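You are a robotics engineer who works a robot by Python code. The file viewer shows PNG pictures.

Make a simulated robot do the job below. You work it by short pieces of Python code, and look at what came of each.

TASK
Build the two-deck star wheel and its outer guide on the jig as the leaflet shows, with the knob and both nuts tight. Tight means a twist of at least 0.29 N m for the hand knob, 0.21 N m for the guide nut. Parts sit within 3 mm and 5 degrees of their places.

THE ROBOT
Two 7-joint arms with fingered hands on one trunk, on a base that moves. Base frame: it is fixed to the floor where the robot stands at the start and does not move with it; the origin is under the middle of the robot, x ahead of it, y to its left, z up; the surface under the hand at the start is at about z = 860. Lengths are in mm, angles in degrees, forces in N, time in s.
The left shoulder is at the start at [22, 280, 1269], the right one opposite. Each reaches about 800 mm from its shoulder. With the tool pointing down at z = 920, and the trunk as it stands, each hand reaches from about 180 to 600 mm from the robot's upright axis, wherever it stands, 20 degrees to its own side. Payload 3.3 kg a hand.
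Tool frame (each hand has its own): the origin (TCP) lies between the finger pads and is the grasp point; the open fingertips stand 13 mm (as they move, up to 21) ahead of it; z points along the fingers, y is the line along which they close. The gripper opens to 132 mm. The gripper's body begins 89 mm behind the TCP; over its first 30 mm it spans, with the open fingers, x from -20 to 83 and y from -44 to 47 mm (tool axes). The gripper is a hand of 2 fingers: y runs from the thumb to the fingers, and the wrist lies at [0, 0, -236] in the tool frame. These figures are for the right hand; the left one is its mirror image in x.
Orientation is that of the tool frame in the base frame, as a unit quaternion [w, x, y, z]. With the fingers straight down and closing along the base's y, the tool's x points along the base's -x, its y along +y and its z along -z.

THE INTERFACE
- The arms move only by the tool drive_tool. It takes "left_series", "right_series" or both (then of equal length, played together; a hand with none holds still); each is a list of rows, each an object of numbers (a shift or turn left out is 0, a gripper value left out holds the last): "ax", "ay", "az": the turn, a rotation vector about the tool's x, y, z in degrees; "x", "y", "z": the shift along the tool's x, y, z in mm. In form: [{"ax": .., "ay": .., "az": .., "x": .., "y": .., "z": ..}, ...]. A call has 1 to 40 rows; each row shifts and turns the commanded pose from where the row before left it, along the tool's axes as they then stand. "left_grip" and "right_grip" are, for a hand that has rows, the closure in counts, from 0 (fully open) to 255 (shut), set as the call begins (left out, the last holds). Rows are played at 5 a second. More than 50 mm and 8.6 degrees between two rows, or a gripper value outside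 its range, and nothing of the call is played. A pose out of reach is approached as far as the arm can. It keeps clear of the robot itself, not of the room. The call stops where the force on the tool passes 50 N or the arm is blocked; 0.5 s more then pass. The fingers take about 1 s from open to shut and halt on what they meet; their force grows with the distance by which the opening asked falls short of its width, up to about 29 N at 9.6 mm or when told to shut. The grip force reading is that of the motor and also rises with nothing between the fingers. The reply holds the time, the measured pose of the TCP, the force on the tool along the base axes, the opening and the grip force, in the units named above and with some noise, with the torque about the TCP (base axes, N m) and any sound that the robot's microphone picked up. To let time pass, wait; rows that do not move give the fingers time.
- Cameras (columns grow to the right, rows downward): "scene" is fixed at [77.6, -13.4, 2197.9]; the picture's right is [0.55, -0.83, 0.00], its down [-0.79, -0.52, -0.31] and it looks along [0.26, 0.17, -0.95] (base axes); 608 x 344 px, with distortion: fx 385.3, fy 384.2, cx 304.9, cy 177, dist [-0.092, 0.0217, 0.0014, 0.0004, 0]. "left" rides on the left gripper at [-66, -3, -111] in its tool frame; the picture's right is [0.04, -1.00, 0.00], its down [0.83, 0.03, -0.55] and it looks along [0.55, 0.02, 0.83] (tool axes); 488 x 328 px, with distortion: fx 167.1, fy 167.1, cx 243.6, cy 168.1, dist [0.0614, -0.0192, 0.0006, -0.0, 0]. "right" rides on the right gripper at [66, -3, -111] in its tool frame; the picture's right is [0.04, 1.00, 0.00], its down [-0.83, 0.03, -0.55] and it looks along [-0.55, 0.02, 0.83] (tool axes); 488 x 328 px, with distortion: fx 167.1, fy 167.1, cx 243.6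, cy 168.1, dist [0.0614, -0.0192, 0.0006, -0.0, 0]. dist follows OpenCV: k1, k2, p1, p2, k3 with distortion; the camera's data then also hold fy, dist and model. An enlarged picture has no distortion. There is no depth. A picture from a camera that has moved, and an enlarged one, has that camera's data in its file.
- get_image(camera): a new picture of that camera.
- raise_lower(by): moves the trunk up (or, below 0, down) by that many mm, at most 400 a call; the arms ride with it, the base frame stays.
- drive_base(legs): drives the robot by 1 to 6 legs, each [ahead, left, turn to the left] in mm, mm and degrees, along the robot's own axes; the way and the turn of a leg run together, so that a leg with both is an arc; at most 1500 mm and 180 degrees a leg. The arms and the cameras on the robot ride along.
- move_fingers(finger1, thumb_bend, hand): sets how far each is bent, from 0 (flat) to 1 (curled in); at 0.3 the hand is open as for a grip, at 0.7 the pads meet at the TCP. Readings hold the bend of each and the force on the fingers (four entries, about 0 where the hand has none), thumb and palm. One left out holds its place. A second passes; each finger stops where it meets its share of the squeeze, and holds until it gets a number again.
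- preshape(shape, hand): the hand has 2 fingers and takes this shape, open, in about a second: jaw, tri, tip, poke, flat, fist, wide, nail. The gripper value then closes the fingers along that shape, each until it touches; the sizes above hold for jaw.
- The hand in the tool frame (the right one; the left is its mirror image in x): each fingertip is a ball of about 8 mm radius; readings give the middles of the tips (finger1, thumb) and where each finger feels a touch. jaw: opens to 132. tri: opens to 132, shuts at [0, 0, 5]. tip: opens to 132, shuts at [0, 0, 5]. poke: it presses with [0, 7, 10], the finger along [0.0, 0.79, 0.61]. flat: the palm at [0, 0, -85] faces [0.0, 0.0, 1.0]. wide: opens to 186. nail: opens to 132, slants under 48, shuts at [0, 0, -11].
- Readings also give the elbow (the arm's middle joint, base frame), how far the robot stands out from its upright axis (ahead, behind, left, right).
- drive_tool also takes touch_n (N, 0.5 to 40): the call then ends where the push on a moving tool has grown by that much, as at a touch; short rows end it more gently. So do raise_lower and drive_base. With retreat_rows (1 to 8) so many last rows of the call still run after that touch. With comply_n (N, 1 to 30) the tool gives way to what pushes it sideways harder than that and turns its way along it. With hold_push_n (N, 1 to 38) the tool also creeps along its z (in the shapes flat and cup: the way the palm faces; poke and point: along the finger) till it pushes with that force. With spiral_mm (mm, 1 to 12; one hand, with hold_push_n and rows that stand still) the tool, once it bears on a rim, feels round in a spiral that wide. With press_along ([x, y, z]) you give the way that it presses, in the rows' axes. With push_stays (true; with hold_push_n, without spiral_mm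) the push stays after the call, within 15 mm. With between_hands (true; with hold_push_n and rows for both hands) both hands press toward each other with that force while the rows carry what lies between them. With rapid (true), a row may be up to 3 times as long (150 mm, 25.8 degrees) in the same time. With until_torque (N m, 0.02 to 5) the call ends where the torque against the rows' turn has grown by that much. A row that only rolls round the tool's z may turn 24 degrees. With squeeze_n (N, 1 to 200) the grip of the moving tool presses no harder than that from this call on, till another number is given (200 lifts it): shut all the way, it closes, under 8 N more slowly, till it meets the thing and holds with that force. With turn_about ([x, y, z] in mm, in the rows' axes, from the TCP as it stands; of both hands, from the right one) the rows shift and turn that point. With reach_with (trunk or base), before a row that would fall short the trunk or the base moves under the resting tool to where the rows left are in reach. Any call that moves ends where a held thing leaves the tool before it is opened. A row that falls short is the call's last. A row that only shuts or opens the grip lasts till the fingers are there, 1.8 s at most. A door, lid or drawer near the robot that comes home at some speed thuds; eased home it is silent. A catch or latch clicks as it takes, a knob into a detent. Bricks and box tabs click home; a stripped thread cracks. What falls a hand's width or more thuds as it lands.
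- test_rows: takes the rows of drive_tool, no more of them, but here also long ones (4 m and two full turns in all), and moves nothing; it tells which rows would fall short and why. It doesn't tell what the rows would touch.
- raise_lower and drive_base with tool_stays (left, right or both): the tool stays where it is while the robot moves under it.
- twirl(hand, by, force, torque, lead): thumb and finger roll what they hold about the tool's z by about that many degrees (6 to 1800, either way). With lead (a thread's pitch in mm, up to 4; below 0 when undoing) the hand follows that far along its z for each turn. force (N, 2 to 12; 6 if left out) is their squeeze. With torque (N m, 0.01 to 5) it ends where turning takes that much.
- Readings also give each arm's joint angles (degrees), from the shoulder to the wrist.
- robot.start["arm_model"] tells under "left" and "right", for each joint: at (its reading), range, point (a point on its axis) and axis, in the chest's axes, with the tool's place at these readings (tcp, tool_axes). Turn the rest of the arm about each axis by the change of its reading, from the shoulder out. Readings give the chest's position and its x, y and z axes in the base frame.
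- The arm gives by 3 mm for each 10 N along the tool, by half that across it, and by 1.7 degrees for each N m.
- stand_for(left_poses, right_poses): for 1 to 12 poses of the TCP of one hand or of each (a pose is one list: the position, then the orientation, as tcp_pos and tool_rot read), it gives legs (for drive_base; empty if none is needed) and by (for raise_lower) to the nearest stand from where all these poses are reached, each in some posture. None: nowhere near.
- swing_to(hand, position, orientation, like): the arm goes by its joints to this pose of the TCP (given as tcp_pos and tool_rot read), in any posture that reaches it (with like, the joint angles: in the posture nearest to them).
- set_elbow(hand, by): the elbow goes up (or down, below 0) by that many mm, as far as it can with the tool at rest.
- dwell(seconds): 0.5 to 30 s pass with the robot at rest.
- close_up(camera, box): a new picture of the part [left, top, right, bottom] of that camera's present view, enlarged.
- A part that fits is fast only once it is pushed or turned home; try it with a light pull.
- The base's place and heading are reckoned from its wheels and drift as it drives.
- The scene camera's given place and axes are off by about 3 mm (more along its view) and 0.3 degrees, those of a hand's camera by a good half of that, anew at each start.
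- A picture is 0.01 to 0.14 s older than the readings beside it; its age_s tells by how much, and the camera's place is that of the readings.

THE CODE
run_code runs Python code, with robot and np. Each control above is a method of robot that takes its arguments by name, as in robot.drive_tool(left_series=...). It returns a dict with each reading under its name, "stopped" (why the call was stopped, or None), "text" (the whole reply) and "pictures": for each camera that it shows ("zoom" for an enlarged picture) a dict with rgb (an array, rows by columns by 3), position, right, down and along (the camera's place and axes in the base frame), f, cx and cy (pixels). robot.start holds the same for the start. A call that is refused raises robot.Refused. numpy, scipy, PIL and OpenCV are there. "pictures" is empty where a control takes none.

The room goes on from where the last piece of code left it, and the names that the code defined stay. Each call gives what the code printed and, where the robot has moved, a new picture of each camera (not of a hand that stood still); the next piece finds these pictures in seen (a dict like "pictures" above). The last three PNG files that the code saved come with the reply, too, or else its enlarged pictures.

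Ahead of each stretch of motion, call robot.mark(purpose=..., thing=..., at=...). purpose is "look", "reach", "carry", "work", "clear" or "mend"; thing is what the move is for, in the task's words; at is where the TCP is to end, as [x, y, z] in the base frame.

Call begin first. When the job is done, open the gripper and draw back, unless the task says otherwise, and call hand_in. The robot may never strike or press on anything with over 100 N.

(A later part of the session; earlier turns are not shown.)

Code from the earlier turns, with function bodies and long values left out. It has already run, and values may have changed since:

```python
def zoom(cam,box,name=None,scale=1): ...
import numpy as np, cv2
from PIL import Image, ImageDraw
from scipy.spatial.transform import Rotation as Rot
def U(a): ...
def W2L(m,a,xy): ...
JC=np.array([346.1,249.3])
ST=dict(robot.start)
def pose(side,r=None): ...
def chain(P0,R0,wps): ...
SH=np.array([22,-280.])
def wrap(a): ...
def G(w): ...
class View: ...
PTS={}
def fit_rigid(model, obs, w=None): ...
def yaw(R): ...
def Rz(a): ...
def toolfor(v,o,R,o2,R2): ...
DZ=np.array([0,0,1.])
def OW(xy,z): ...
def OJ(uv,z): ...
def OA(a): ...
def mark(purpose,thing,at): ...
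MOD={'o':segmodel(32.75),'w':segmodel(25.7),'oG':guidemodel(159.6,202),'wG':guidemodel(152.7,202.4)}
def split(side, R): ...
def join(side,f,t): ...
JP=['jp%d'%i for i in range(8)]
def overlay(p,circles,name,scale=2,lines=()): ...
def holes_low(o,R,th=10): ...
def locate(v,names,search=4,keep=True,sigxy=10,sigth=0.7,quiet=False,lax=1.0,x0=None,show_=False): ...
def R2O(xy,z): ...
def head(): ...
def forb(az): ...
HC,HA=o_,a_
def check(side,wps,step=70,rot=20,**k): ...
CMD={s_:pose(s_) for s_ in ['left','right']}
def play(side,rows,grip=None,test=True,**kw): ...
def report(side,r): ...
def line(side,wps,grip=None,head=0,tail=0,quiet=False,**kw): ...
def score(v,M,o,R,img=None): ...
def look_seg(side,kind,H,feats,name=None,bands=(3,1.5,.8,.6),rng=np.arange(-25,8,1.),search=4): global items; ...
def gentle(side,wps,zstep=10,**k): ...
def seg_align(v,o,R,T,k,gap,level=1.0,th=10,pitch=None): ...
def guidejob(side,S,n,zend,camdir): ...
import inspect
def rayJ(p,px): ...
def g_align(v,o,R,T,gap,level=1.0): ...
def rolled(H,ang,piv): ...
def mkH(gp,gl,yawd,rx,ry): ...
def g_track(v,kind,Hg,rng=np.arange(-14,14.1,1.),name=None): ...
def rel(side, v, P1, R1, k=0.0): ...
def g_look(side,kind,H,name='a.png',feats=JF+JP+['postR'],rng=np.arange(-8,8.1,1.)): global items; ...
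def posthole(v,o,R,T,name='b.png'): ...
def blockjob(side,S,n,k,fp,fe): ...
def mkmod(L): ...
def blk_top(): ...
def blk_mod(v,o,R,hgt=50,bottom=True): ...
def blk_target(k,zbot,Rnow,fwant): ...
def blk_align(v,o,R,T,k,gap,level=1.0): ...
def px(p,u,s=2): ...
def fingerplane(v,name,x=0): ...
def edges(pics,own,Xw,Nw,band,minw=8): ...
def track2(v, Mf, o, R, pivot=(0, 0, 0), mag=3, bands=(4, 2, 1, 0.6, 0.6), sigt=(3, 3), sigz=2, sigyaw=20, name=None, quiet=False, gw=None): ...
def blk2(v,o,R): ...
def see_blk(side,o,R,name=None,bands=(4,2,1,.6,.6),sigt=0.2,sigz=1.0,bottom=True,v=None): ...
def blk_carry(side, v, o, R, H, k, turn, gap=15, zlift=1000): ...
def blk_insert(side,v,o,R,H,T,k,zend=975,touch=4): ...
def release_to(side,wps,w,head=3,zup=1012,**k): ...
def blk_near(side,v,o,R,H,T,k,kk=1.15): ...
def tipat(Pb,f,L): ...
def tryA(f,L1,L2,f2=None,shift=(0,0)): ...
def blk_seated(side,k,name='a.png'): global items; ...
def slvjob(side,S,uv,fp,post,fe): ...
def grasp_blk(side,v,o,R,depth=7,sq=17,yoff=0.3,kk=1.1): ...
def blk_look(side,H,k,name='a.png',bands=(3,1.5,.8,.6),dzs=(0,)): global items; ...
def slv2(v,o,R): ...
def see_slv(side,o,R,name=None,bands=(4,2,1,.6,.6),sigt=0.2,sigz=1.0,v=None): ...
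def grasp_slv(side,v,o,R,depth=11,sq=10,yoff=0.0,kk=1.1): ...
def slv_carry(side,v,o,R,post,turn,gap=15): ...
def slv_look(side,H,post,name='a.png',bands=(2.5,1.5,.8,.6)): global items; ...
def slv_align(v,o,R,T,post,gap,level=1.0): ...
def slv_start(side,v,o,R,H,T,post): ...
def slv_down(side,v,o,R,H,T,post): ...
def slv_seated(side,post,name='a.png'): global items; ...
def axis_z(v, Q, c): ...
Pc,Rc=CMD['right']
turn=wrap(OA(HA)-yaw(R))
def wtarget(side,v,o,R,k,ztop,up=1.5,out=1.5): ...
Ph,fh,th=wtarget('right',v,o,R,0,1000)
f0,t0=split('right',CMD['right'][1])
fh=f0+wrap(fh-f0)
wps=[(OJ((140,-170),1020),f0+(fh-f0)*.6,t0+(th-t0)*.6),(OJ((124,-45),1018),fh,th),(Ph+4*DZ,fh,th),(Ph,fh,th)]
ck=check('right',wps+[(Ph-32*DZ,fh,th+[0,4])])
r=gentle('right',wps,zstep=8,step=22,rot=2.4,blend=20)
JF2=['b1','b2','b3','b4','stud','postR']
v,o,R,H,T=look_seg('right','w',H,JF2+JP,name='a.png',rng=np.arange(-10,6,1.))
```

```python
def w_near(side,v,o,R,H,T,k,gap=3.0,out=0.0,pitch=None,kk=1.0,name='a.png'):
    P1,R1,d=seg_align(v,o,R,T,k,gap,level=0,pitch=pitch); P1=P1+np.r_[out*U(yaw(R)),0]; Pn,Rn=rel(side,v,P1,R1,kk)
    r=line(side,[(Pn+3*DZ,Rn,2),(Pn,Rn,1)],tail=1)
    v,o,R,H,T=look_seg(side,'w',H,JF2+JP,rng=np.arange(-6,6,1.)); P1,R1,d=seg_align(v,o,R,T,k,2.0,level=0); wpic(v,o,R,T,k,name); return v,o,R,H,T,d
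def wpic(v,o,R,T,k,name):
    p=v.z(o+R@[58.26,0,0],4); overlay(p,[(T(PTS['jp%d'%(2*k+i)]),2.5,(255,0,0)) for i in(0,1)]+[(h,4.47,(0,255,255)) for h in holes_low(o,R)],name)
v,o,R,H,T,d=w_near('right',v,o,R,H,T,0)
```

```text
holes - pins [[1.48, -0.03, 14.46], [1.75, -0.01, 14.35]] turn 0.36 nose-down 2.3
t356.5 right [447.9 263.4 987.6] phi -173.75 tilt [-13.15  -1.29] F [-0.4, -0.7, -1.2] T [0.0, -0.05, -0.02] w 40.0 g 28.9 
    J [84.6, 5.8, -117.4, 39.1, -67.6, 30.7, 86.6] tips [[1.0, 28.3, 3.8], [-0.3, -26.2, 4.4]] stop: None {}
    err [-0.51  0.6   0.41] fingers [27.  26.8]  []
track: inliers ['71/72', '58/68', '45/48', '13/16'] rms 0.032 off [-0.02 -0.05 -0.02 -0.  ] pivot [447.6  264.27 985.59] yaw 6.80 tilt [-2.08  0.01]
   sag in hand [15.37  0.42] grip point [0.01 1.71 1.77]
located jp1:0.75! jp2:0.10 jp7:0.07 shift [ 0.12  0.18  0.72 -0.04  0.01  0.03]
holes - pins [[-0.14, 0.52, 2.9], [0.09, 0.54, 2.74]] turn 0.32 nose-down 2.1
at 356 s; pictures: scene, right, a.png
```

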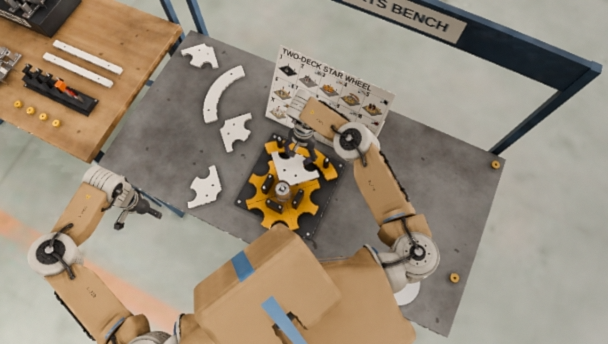

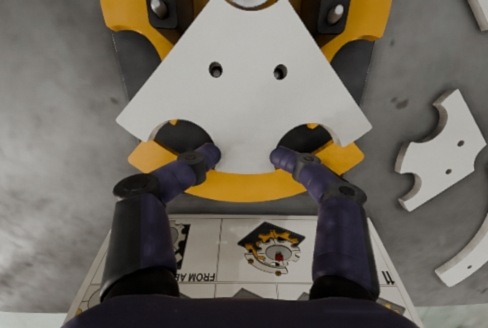

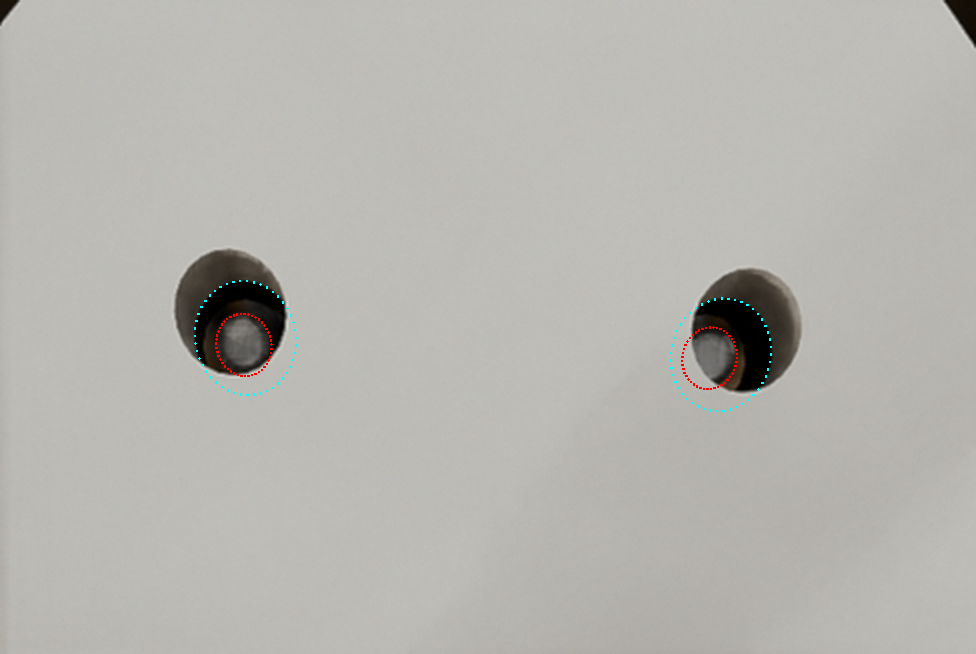

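```python
def w_seat(side,v,o,R,H,T,k,out=0.0,name='a.png'):
    P1,R1,d=seg_align(v,o,R,T,k,2.0,level=0); P1=P1+np.r_[out*U(yaw(R)),0]; Pn,Rn=rel(side,v,P1,R1,0.3)
    h=(o+R@[115.3,0,0])[2]+(P1-v.P)[2]-T(np.r_[HC,971.4])[2]; print('down',h)
    r=line(side,[(Pn,Rn,1),(Pn-h*DZ,Rn,5)],touch_n=4,tail=1)
    v,o,R,H,T=look_seg(side,'w',H,JF2+JP,rng=np.arange(-4,14,1.)); P1,R1,d=seg_align(v,o,R,T,k,0,level=0); wpic(v,o,R,T,k,name)
    print('tooth top over nominal',(o+R@[115.3,0,0])[2]-T(np.r_[HC,971.2])[2]); return v,o,R,H,T,d
v,o,R,H,T,d=w_seat('right',v,o,R,H,T,0)
```

```text
holes - pins [[-0.14, 0.52, 2.9], [0.09, 0.54, 2.74]] turn 0.32 nose-down 2.1
down 12.612860112988301
t358.0 right [448.3 262.4 973.5] phi -173.27 tilt [-13.04  -1.22] F [0.1, 0.7, 0.2] T [0.02, 0.0, 0.0] w 40.0 g 29.1 
    J [82.8, 4.1, -119.6, 35.8, -65.9, 32.4, 85.6] tips [[1.0, 28.3, 3.8], [-0.3, -26.2, 4.4]] stop: None {}
    err [ 0.07 -0.03 -0.35] fingers [27.3 27. ]  []
track: inliers ['72/72', '58/68', '45/48', '11/16'] rms 0.031 off [-0.01 -0.02 -0.02 -0.01] pivot [447.87 263.74 971.8 ] yaw 7.18 tilt [-0.    0.13]
   sag in hand [13.2   0.37] grip point [-0.02  1.73  1.79]
located jp0:0.02 jp1:0.02 shift [ 0.46 -0.1   0.46 -0.    0.01 -0.15]
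holes - pins [[-0.34, -0.3, -8.59], [-0.53, -0.34, -8.69]] turn -0.26 nose-down -0.0
tooth top over nominal 0.11899420580061815
at 358 s; pictures: scene, right, a.png
```

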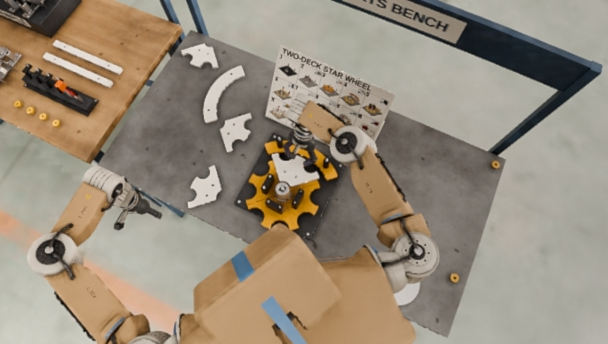

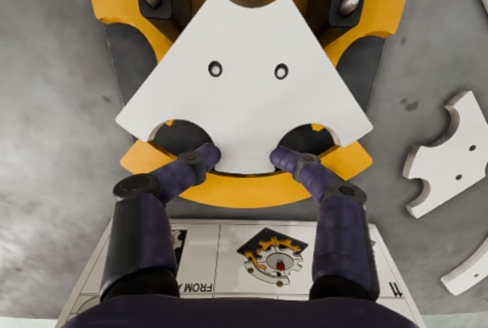

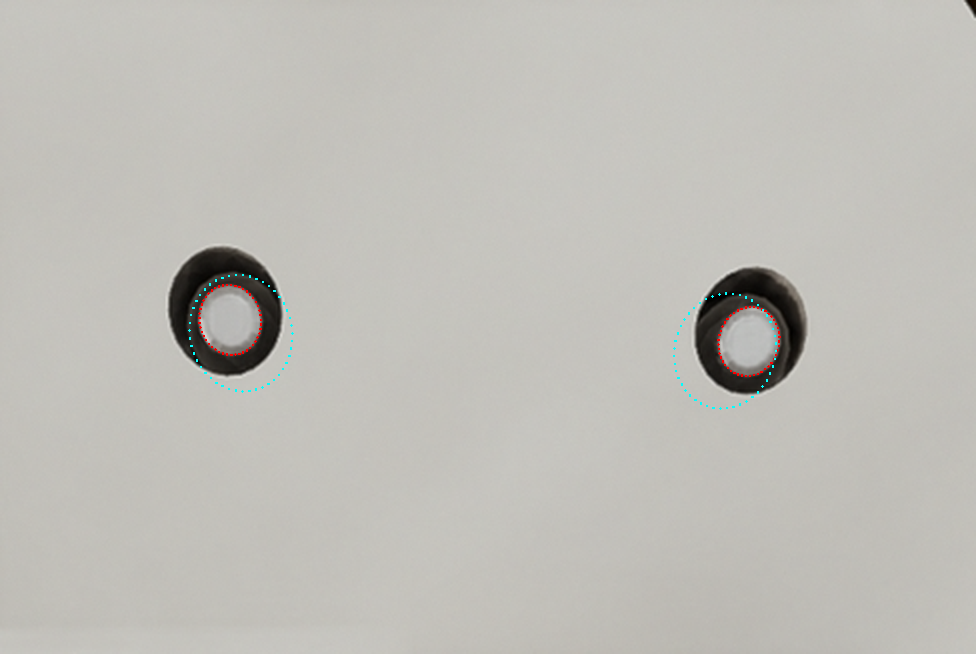

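```python
Pc,Rc=CMD['right']; u_=np.r_[U(yaw(R)),0]
mark('work','white segment',Pc+1.4*u_)
r=line('right',[(Pc+1.4*u_,Rc,1)],tail=2)
v,o,R,H,T=look_seg('right','w',H,JF2+JP,rng=np.arange(-3,3,1.)); P1,R1,d=seg_align(v,o,R,T,0,0,level=0); wpic(v,o,R,T,0,'a.png')
```

```text
t358.7 right [450.7 262.3 973.3] phi -173.17 tilt [-13.14  -1.47] F [-0.9, -0.3, -0.4] T [0.01, -0.03, -0.04] w 40.0 g 28.8 
    J [82.7, 3.7, -120.4, 34.8, -65.7, 33.3, 85.4] tips [[1.0, 28.3, 3.8], [-0.3, -26.2, 4.4]] stop: None {}
    err [ 0.91 -0.03 -0.31] fingers [27.2 26.9] [-0.96, -0.18, -0.98] []
track: inliers ['72/72', '58/68', '45/48', '10/16'] rms 0.034 off [-0.01 -0.02 -0.01 -0.  ] pivot [449.55 264.35 971.48] yaw 7.30 tilt [0.18 0.26]
   sag in hand [13.1   0.36] grip point [0.05 1.7  1.87]
located jp0:0.01 jp1:0.01 shift [1.15 0.44 0.15 0.   0.   0.16]
holes - pins [[0.53, -0.07, -8.35], [0.49, -0.08, -8.52]] turn -0.06 nose-down -0.2
at 359 s; pictures: scene, a.png
```

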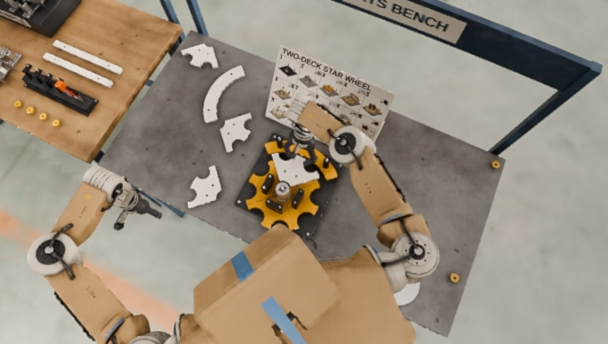

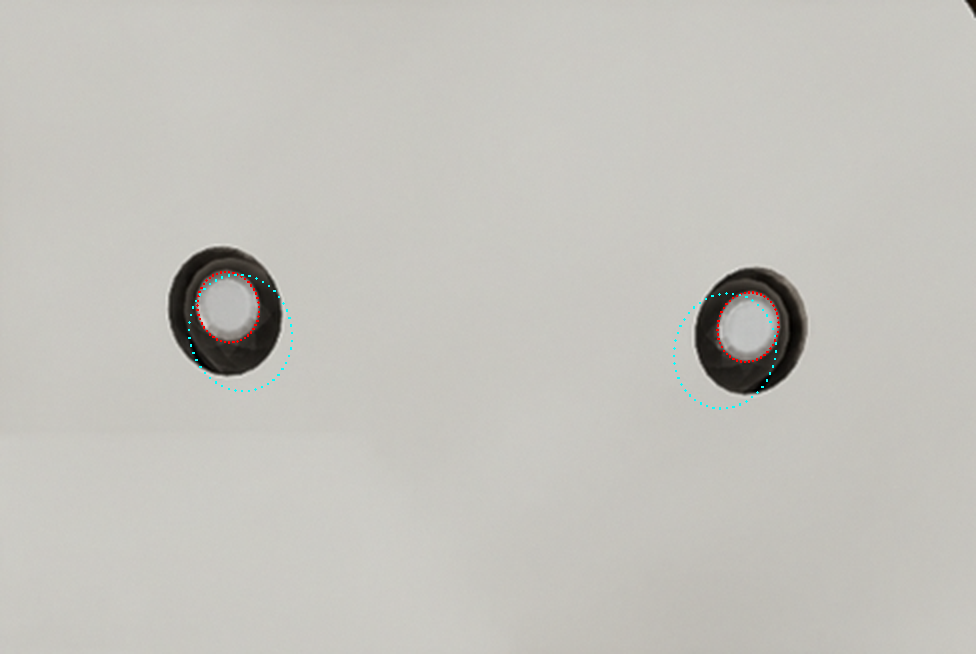

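```python
Pc,Rc=CMD['right']; mark('clear','white segment',Pc+50*DZ)
r=play('right',[dict(x=0.)]*3,grip=G(52)); report('right',r)
v,o,R,H,T=look_seg('right','w',H,JF2+JP,rng=np.arange(-3,25,1.),name='b.png'); P1,R1,d=seg_align(v,o,R,T,0,0,level=0); wpic(v,o,R,T,0,'a.png')
```

```text
t360.1 right [450.7 264.4 971.6] phi -173.17 tilt [-13.14  -1.47] F [0.2, -0.4, -0.3] T [-0.02, 0.0, -0.04] w 51.9 g 0.1 
    J [82.6, 3.3, -121.0, 34.2, -65.5, 33.9, 85.3] tips [[0.6, 33.8, 4.7], [0.7, -33.5, 3.3]] stop: None {}
    err [ 0.58  1.79 -1.77] fingers [0.1 0.1] [-0.16, 0.3, -0.18] []
track: inliers ['68/72', '16/68', '7/48', '7/16'] rms 0.087 off [ 1.85  0.67  0.03 -0.02] pivot [447.57 265.31 978.2 ] yaw 7.46 tilt [-8.94 -0.54]
   sag in hand [22.27  0.66] grip point [ 3.51  1.41 -6.08]
located jp0:0.02 jp1:0.02 shift [ 0.56  1.11 -0.5   0.   -0.01 -0.03]
holes - pins [[1.56, 0.11, -9.85], [1.32, 0.07, -10.3]] turn -0.32 nose-down 9.0
at 360 s; pictures: scene, right, b.png, a.png
```

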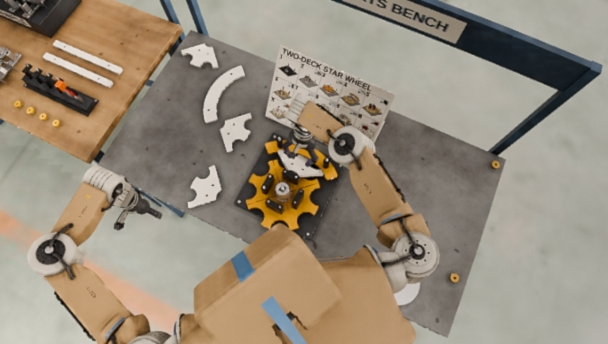

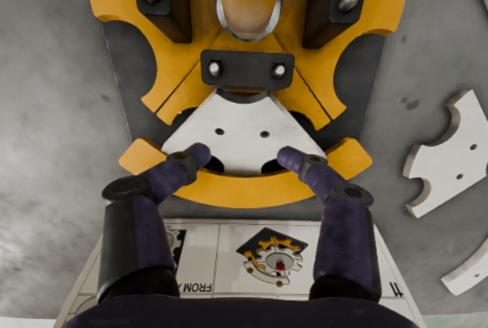

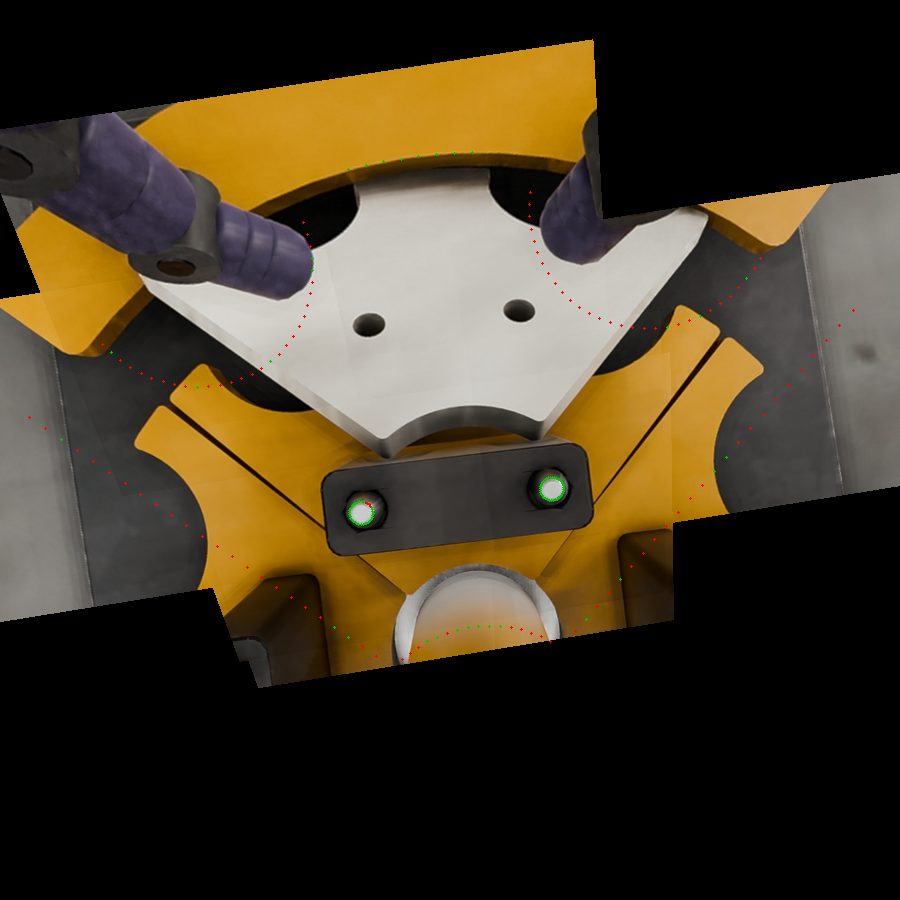

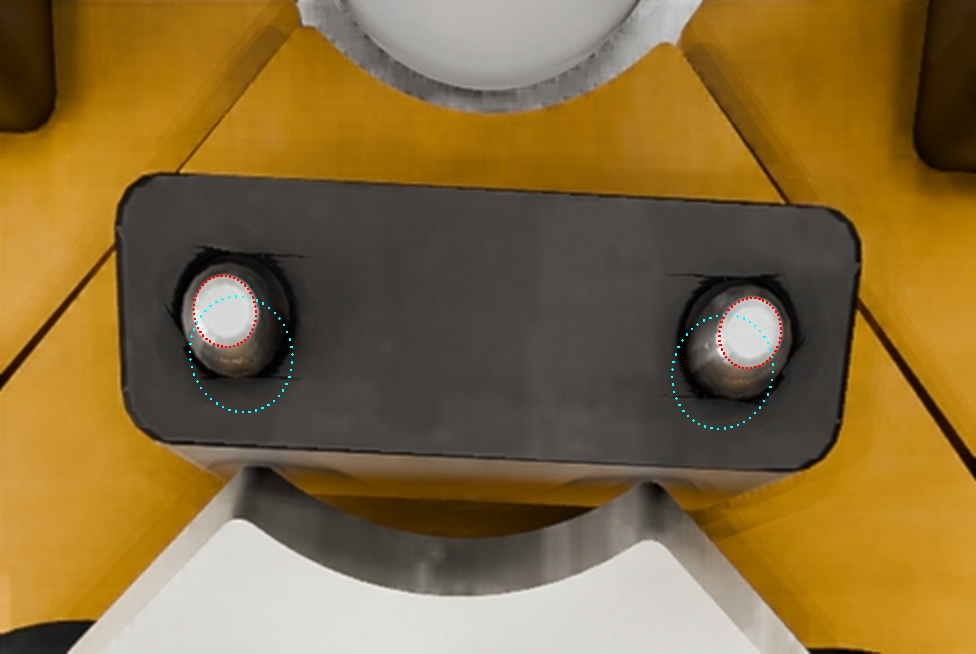

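```python
import os,glob
print(r['text'].split('chest axes')[1])
print([f for f in sorted(glob.glob('*.png')) if not f[0].isdigit()][:200])
p=zoom('scene',(262,40,400,165),'a.png',2)
p=zoom('right',(130,200,400,328),'b.png',2)
```

```text
: [[0.576, 0.8174, -0.0059], [-0.8174, 0.576, -0.0008], [0.0027, 0.0052, 1.0]]
['a.png', 'b.png', 'blkA.png', 'blkAo.png', 'blkB.png', 'blkBo.png', 'c.png', 's.png']
at 360 s; pictures: a.png, b.png
```

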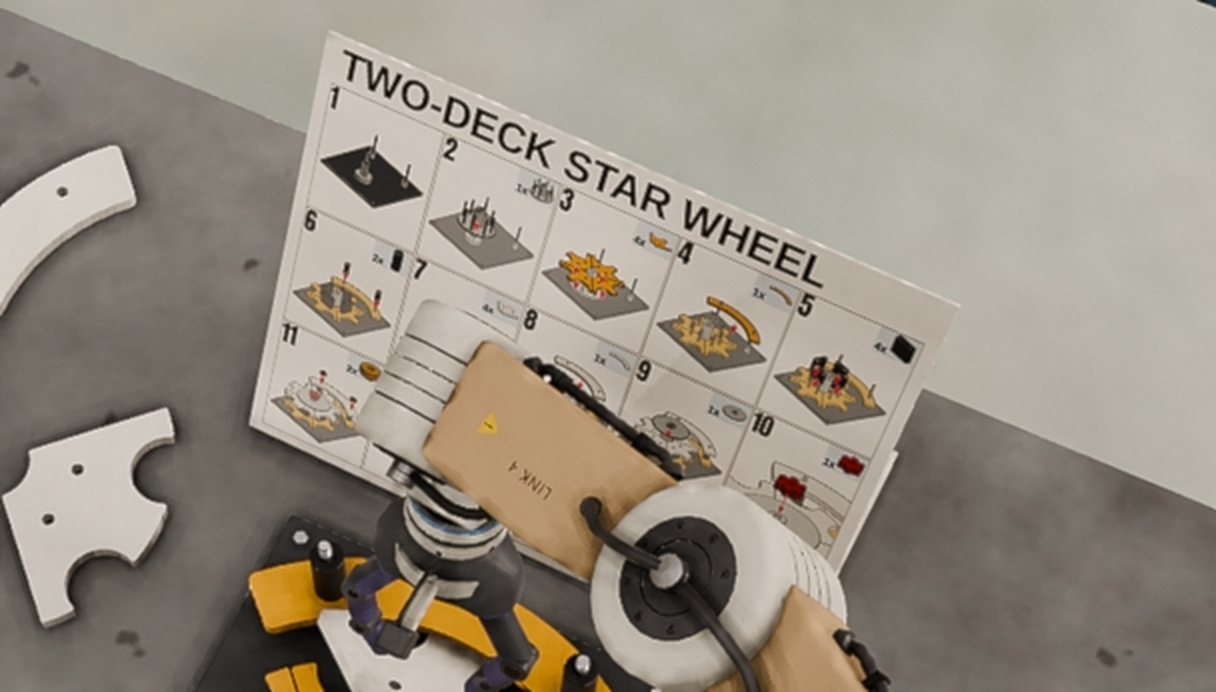

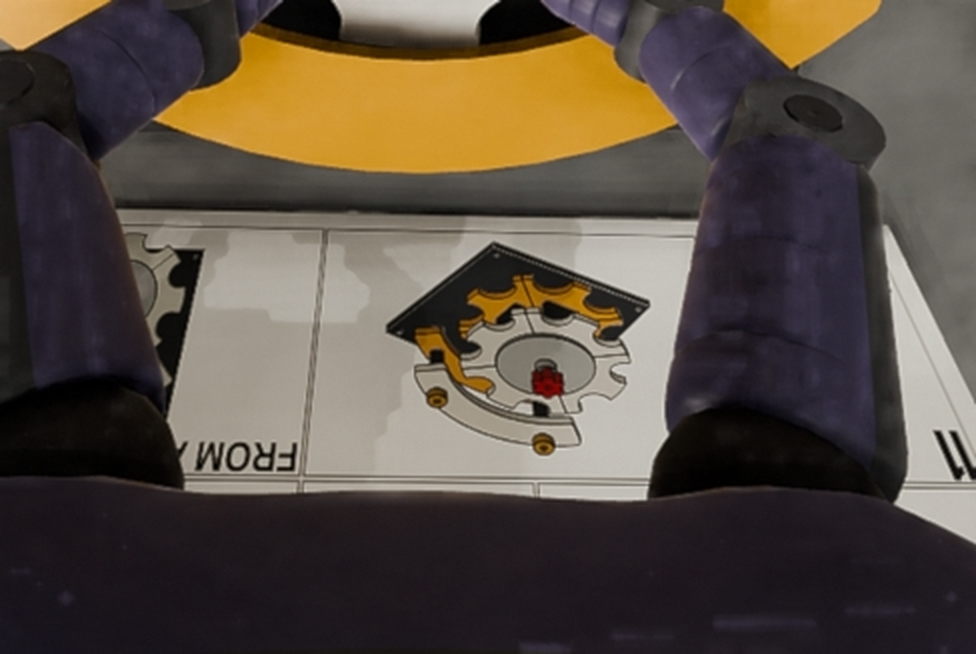

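```python
def big(cam,box,s=2): 
    p=zoom(cam,box); return Image.fromarray(p['rgb']).resize((p['rgb'].shape[1]*s,p['rgb'].shape[0]*s),Image.LANCZOS)
ims=[big('scene',(352,86,392,126)),big('scene',(268,72,308,112)),big('right',(232,240,316,296))]
W_=sum(i.width for i in ims[:2]); im=Image.new('RGB',(max(W_,976),ims[0].height+ims[2].height)); im.paste(ims[0],(0,0)); im.paste(ims[1],(ims[0].width,0)); im.paste(ims[2],(0,ims[0].height)); im.save('a.png')
v=View('right'); items=[]; T,dy=locate(v,JF2+JP,search=3)
a=OA(HA); best=[]
p=v.z(OW(HC+115*U(HA),925),1.6)
for pit in range(25,65,3):
  for x in range(100,130,2):
    for z in range(915,950,3):
      Rq=Rz(a)@Rot.from_euler('y',pit,degrees=True).as_matrix(); oq=OW(HC+x*U(HA),z)-Rq@[58.26,0,0]
      best.append((score(v,MOD['w'],oq,Rq,p),pit,x,z))
best.sort(reverse=True); print(best[:5])
_,pit,x,z=best[0]; Rq=Rz(a)@Rot.from_euler('y',pit,degrees=True).as_matrix(); oq=OW(HC+x*U(HA),z)-Rq@[58.26,0,0]
o,R=track2(v,lambda *a_:MOD['w'],oq,Rq,pivot=(58,0,0),sigt=(10,10),sigz=10,bands=(5,3,2,1,.6,.6),name='b.png')
def hubc(P): q=T(np.r_[HC,0]); Pq=np.asarray(P)-q; return np.r_[Rz(-(HA+dy))[:2,:2]@Pq[:2],Pq[2]]
for nm,q in dict(noseL=(20.4,19.7,0),noseR=(20.4,-19.7,0),noseLb=(20.4,19.7,-10),tooth=(130,0,0),toothb=(130,0,-10),grip=(115.3,0,-5),tipL=(92.3,91.6,-10),tipR=(92.3,-91.6,-10),com=(74.5,0,-5)).items(): print(nm,hubc(o+R@q))
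print('pitch',np.degrees(np.arcsin(-R[2,0])),'roll',np.degrees(np.arcsin(R[2,1])))
```

```text
located jp0:0.02 jp1:0.02 shift [ 0.57  1.1  -0.49  0.   -0.01 -0.03]
[(np.float32(9.956417), 40, 102, 945), (np.float32(9.745529), 37, 102, 945), (np.float32(9.5276785), 37, 102, 942), (np.float32(9.400949), 40, 102, 948), (np.float32(9.391159), 34, 102, 942)]
track2 ['34/72:+0.08', '31/68:+0.00', '29/48:+0.12', '4/16:-0.55'] pivot [435.16 262.25 945.04] yaw 8.50 tilt [35.4   1.77]
noseL [ 72.52  17.84 969.68]
noseR [ 72.04 -21.51 967.8 ]
noseLb [ 66.35  18.29 961.82]
tooth [158.52   0.36 901.13]
toothb [152.35   0.81 893.28]
grip [143.86   0.29 906.27]
tipL [123.79  91.55 920.91]
tipR [121.58 -91.43 912.16]
com [111.76  -0.52 931.44]
pitch 38.08545116425117 roll 2.7377544488561805
at 360 s; pictures: b.png
```

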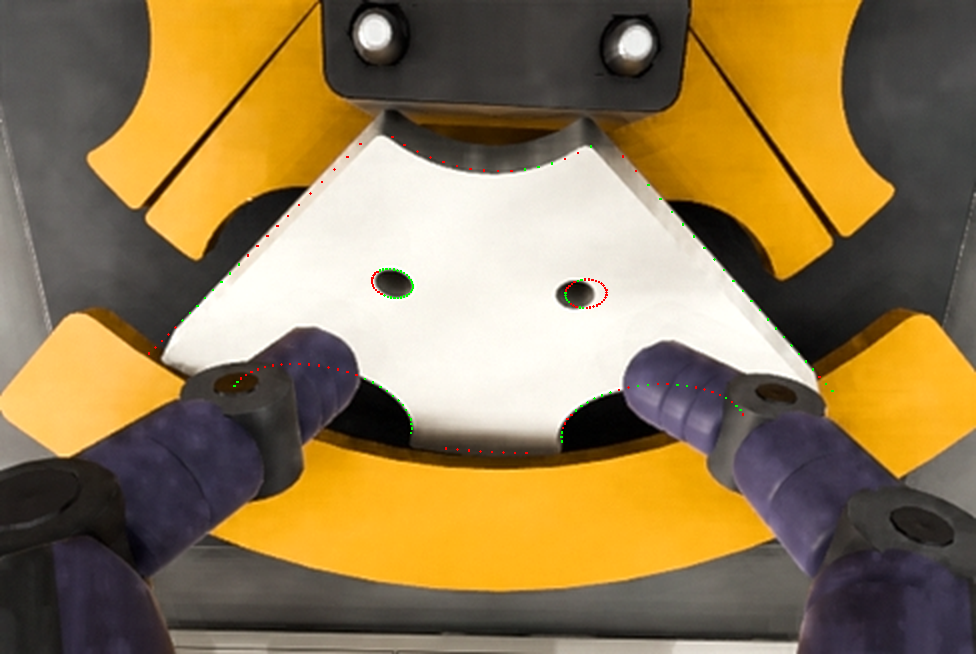

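View /tmp/a.png

```text
The path /tmp/a.png does not exist. Please provide a valid path.
```

```python
print(os.getcwd())
best=[]; p=v.z(OW(HC+115*U(HA),925),1.6)
for pit in range(20,50,2):
  for x in np.arange(102,116,1.):
    for z in np.arange(905,935,2.):
      Rq=Rz(a)@Rot.from_euler('y',pit,degrees=True).as_matrix(); oq=T(np.r_[HC+x*U(HA),z])-Rq@[58.26,0,0]
      best.append((score(v,MOD['w'],oq,Rq,p),pit,x,z))
best.sort(reverse=True); print(best[:5])
_,pit,x,z=best[0]; Rq=Rz(a)@Rot.from_euler('y',pit,degrees=True).as_matrix(); oq=T(np.r_[HC+x*U(HA),z])-Rq@[58.26,0,0]
o,R=track2(v,lambda *a_:MOD['w'],oq,Rq,pivot=(58,0,0),sigt=(10,10),sigz=10,bands=(2,1.5,1,.6,.6),name='b.png',gw=[1,1,3,1])
def where(o,R):
    for nm,q in dict(noseL=(20.4,19.7,0),noseR=(20.4,-19.7,0),noseLb=(20.4,19.7,-10),tooth=(130,0,0),toothb=(130,0,-10),grip=(115.3,0,-5),tipL=(92.3,91.6,-10),tipR=(92.3,-91.6,-10),com=(74.5,0,-5)).items(): print(nm,hubc(o+R@q))
    print('pitch',np.degrees(np.arcsin(-R[2,0])),'roll',np.degrees(np.arcsin(R[2,1])))
where(o,R)
im=Image.open('a.png'); im.resize((im.width*2//3,im.height*2//3),Image.LANCZOS).save('c.png')
```

```text
/workdir/runs/start0
[(np.float32(8.024805), 28, np.float64(106.0), np.float64(923.0)), (np.float32(7.949488), 30, np.float64(105.0), np.float64(927.0)), (np.float32(7.9453964), 28, np.float64(105.0), np.float64(925.0)), (np.float32(7.915907), 30, np.float64(105.0), np.float64(929.0)), (np.float32(7.844738), 26, np.float64(106.0), np.float64(919.0))]
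track2 ['72/72:+0.04', '36/68:+0.05', '39/48:-0.01', '16/16:+0.01'] pivot [436.89 261.43 935.21] yaw 9.12 tilt [32.59 -0.09]
noseL [ 72.74  16.41 958.4 ]
noseR [ 72.13 -22.88 955.42]
noseLb [ 67.1   17.12 950.18]
tooth [162.91   0.05 895.13]
toothb [157.26   0.76 886.91]
grip [147.95  -0.04 899.31]
tipL [127.57  90.96 915.09]
tipR [124.72 -91.7  901.23]
com [114.27  -1.26 922.3 ]
pitch 34.310935127503065 roll 4.339206454722807
at 360 s; pictures: b.png, c.png
```

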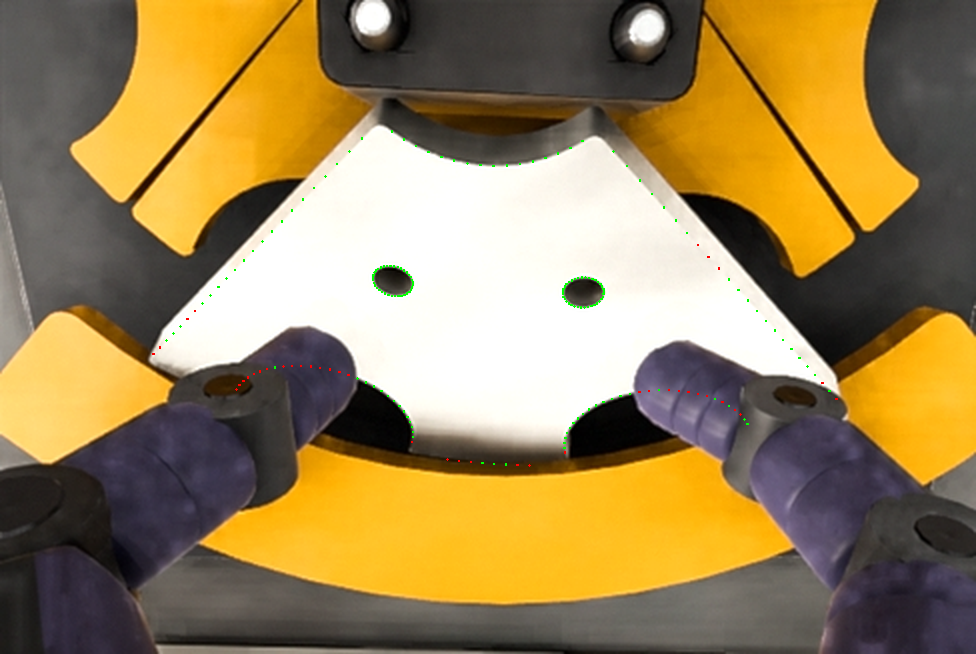

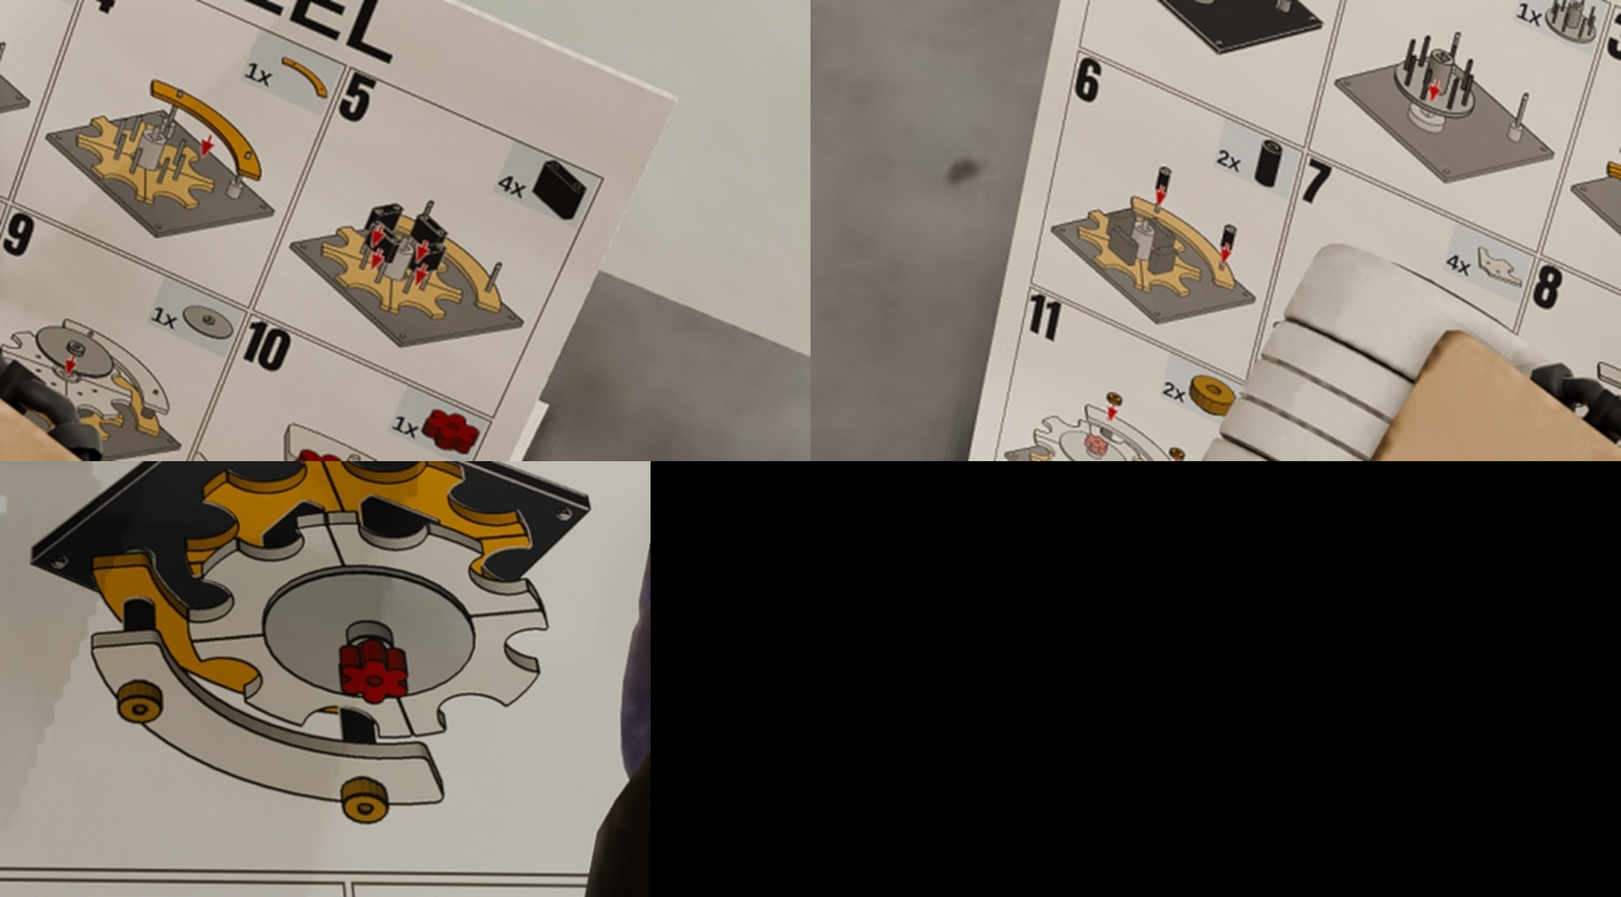

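```python
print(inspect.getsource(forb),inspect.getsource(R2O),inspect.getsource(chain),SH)
def rposes(side,S,wps):
    # jig-frame (uv,z,phi_j,lean[,roll]) at a supposed stand -> robot-frame tuples
    return [(W2L(np.array(S[:2],float),S[2],np.array(w[0],float)),w[1],w[2]-S[2],w[3],w[4] if len(w)>4 else 0) for w in wps]
def marg(side,xy,fr):
    sg=1 if side=='right' else -1; d=np.array(xy)*[1,sg]-SH; az=np.degrees(np.arctan2(d[1],d[0])); return (fr*sg-forb(az))%360-180,az,np.linalg.norm(d)
def vtest2(S,wl,wr,dz=0):
    out={}; info={}
    for side,wps in(('left',wl),('right',wr)):
        sg=1 if side=='right' else -1; ws=rposes(side,S,wps); P0,R0=pose(side); f0,t0=split(side,R0); xy0=W2L(np.array(ST['robot x, y, heading'][:2]),head(),P0[:2])
        m0,az0,_=marg(side,xy0,f0-head()); m1,az1,r1=marg(side,ws[0][0],ws[0][2])
        F=lambda az,m:head()+sg*(forb(az)+180+m); off=360*np.round((f0-F(az0,m0))/360); keys=[]
        for az,m,z in[(az0,m0*.6,1040),((az0-25)/2,0,1040),(-25,m1*.35,1040),(-25,m1*.7,1040),((az1-25)/2,m1,1040)]:
            keys.append((R2O((SH+370*U(az))*[1,sg],z),F(az,m)+off,0,0))
        k=F(az1,m1)+off-(ws[0][2]+head())
        keys+=[(R2O(xy,z-dz),fr+head()+k,L,ro) for xy,z,fr,L,ro in ws]
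        out[side]=chain(P0,R0,[(P,join(side,f,(ro*sg,L*sg))) for P,f,L,ro in keys]); info[side]=(int(m1),int(marg(side,ws[-1][0],ws[-1][2])[0]))
    assert len(out['left'])==len(out['right'])
    try: t=robot.test_rows(left_series=out['left'],right_series=out['right'])['text']
    except robot.Refused as e: return str(e)
    return ('ok' if 'every row' in t else ' | '.join(l[:120] for l in t.split('\n') if 'short' in l)),info
def Hposes(f,L,n):
    # disc hand: camera direction f, lean L (<0: camera under); lifts with the disc
    b=lambda z:(5*np.sin(np.radians(-L))*U(f),z+5*np.cos(np.radians(L)),f,L)
    return [((b(1020)[0]+40*np.sin(np.radians(-L))*U(f)),1030,f,L),b(985)]+[b(999)]*(n-3)+[b(985)]
def Pposes(k,camin,L,d=58,lat=None):
    a=90*k; f=a+(180 if camin else 0); L=L if camin else -L; e=115*U(a); s=e+(d*U(a) if lat is None else np.array(lat))
    return [(s,1010,f,L),(s,990,f,L),(s,983,f,L),((s+e)/2,983,f,L),(e,983,f,L),(e,973,f,L)]
for S in [(-430,20,0),(-400,0,0),(-400,-40,10),(-380,-60,10)]:
    for f,L in[(-90,0),(-90,-25),(-110,-35)]:
        print('slot1',S,f,L,vtest2(S,Pposes(1,False,13),Hposes(f,L,6)))
```

```text
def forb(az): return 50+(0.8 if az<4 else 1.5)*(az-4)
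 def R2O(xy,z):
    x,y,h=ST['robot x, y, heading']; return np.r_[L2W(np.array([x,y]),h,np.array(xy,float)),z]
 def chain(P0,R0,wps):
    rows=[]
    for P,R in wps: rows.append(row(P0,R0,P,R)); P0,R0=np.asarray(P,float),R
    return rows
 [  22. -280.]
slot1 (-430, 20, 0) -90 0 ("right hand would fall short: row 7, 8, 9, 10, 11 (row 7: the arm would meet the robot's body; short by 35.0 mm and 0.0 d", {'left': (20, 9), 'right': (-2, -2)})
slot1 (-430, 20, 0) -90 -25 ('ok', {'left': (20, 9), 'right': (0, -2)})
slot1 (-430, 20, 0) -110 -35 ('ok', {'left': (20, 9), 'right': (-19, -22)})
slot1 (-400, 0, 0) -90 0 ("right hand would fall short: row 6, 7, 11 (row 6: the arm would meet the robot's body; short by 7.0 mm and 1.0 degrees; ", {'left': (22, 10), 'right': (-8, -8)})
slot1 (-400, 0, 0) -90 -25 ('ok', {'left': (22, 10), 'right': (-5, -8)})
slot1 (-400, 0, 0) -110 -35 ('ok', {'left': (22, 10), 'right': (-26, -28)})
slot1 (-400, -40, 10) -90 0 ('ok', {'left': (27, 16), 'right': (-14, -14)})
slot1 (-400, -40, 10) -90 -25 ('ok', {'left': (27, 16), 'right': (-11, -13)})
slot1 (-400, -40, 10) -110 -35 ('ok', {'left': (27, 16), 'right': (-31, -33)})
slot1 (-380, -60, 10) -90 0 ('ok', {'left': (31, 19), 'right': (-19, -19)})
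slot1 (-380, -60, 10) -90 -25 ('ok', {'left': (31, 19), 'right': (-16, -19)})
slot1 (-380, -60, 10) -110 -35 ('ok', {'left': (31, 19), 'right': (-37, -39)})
at 360 s; pictures: scene
```

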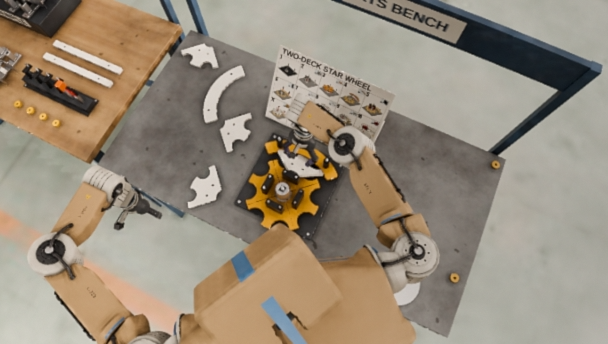

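```python
def sh_(t): return t[0][:2]=='ok' if isinstance(t,tuple) else t
for S in [(-345,0,0),(-345,20,-10),(-345,60,-15),(-345,100,-20),(-345,60,-20),(-345,140,-28),(-345,100,-28),(-345,20,-20)]:
    res=[]
    for camin in(False,True):
        for f,L in[(-90,-25),(-110,-35),(-90,-38)]:
            t=vtest2(S,Pposes(0,camin,15,lat=(5,108)),Hposes(f,L,6)); res.append('ok' if t[0]=='ok' else ''.join(x[0].upper() for x in t[0].split(' | ')))
    print('slot0',S,res,t[1])
for S in [(-480,-60,0),(-450,-60,0),(-450,-120,10),(-420,-100,10),(-420,-180,20),(-400,-240,30),(-450,0,0),(-400,-60,0)]:
    res=[]
    for camin in(False,True):
        for f,L in[(-90,-25),(-70,-30),(-90,-38)]:
            t=vtest2(S,Pposes(2,camin,15),Hposes(f,L,6)); res.append('ok' if t[0]=='ok' else ''.join(x[0].upper() for x in t[0].split(' | ')))
    print('slot2',S,res,t[1])
```

```text
slot0 (-345, 0, 0) ['L', 'L', 'L', 'L', 'L', 'L'] {'left': (-75, -92), 'right': (-10, -14)}
slot0 (-345, 20, -10) ['L', 'L', 'L', 'L', 'L', 'L'] {'left': (-76, -94), 'right': (-6, -10)}
slot0 (-345, 60, -15) ['L', 'L', 'L', 'L', 'L', 'L'] {'left': (-81, -98), 'right': (0, -3)}
slot0 (-345, 100, -20) ['L', 'L', 'L', 'L', 'L', 'L'] {'left': (-87, -102), 'right': (7, 3)}
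slot0 (-345, 60, -20) ['L', 'L', 'L', 'L', 'L', 'L'] {'left': (-80, -97), 'right': (0, -3)}
slot0 (-345, 140, -28) ['L', 'L', 'L', 'L', 'L', 'L'] {'left': (-90, -105), 'right': (15, 10)}
slot0 (-345, 100, -28) ['ok', 'ok', 'ok', 'ok', 'ok', 'ok'] {'left': (-84, -101), 'right': (8, 3)}
slot0 (-345, 20, -20) ['ok', 'ok', 'ok', 'ok', 'ok', 'ok'] {'left': (-72, -92), 'right': (-5, -9)}
slot2 (-480, -60, 0) ['ok', 'R', 'ok', 'R', 'R', 'ok'] {'left': (79, 86), 'right': (-5, -8)}
slot2 (-450, -60, 0) ['ok', 'R', 'ok', 'ok', 'R', 'ok'] {'left': (74, 83), 'right': (-8, -11)}
slot2 (-450, -120, 10) ['ok', 'ok', 'ok', 'ok', 'ok', 'ok'] {'left': (89, 95), 'right': (-14, -17)}
slot2 (-420, -100, 10) ['ok', 'ok', 'ok', 'ok', 'ok', 'ok'] {'left': (81, 88), 'right': (-15, -18)}
slot2 (-420, -180, 20) ['ok', 'ok', 'ok', 'ok', 'ok', 'ok'] {'left': (102, 105), 'right': (-24, -26)}
slot2 (-400, -240, 30) ['ok', 'ok', 'ok', 'ok', 'ok', 'ok'] {'left': (117, 118), 'right': (-31, -33)}
slot2 (-450, 0, 0) ['L', 'L', 'L', 'L', 'L', 'L'] {'left': (64, 73), 'right': (0, -3)}
slot2 (-400, -60, 0) ['L', 'L', 'L', 'L', 'L', 'L'] {'left': (65, 76), 'right': (-13, -16)}
at 360 s; pictures: scene
```

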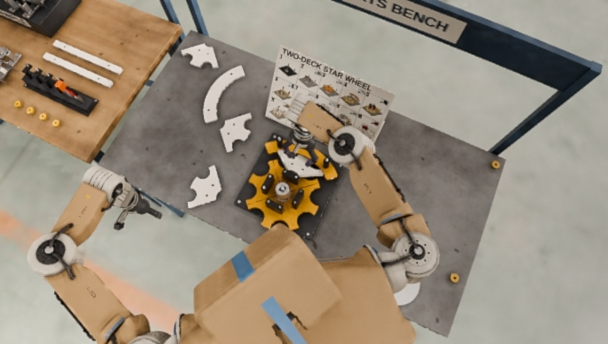

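```python
oF,RF=o.copy(),R.copy(); vF=v; TF=T; dyF=dy
def toW(P):  # hand-camera frame -> world, through this view's registration
    A=np.array([np.r_[JC+d,900] for d in [(0,0),(150,0),(0,150)]]); B=TF(A); oo,aa,e=fit_rigid(A[:,:2],B); P=np.array(P,float); Q=P.copy(); Q[...,:2]=W2L(oo,aa,P[...,:2]); Q[...,2]-=B[0,2]-900; return Q
def outline(kind='w',z=0):
    rp=25.9 if kind=='w' else 32.95; pts=[]
    th=np.linspace(-45,45,181); P=np.array([130*U(t) for t in th]); keep=(np.linalg.norm(np.abs(P)-[115.5,47.85],axis=1)>rp); pts+=list(P[keep])
    for s in(-1,1):
        P=np.array([[115.5,s*47.85]+rp*U(t) for t in np.linspace(0,360,120)]); pts+=list(P[np.linalg.norm(P,axis=1)<130])
        pts+=[R_*U(s*45)+.5*U(s*45-s*90) for R_ in np.linspace(28,130,50)]
    pts+=[28*U(t) for t in np.linspace(-44,44,20)]; pts=np.array(pts); return np.c_[pts,np.full(len(pts),z)]
sv=View('scene'); Xw=toW(oF+outline()@RF.T); Xb=toW(oF+outline(z=-10)@RF.T)
p=sv.z(Xw.mean(0),6); overlay(p,[(x,0,(255,0,0)) for x in Xw],'a.png')
p=v.z(oF+RF@[80,0,0],1.9); overlay(p,[(x,0,(255,0,0)) for x in oF+outline()@RF.T]+[(x,0,(0,255,255)) for x in oF+outline(z=-10)@RF.T],'b.png')
for q in[(108,72.6,0),(108,72.6,-10),(108,-72.6,0),(108,-72.6,-10),(92.3,91.6,0),(92.3,-91.6,0),(127.7,24.5,0),(127.7,-24.5,0)]:
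    h=hubc(oF+RF@q); print(q,h,np.linalg.norm(h[:2]).round(1))
```

```text
(108, 72.6, 0) [145.87  71.77 913.03] 162.6
(108, 72.6, -10) [140.23  72.48 904.8 ] 157.9
(108, -72.6, 0) [143.62 -73.   902.04] 161.1
(108, -72.6, -10) [137.98 -72.28 893.82] 155.8
(92.3, 91.6, 0) [133.21  90.24 923.31] 160.9
(92.3, -91.6, 0) [130.37 -92.41 909.45] 159.8
(127.7, 24.5, 0) [161.39  24.4  898.28] 163.2
(127.7, -24.5, 0) [160.63 -24.45 894.58] 162.5
at 360 s; pictures: a.png, b.png
```

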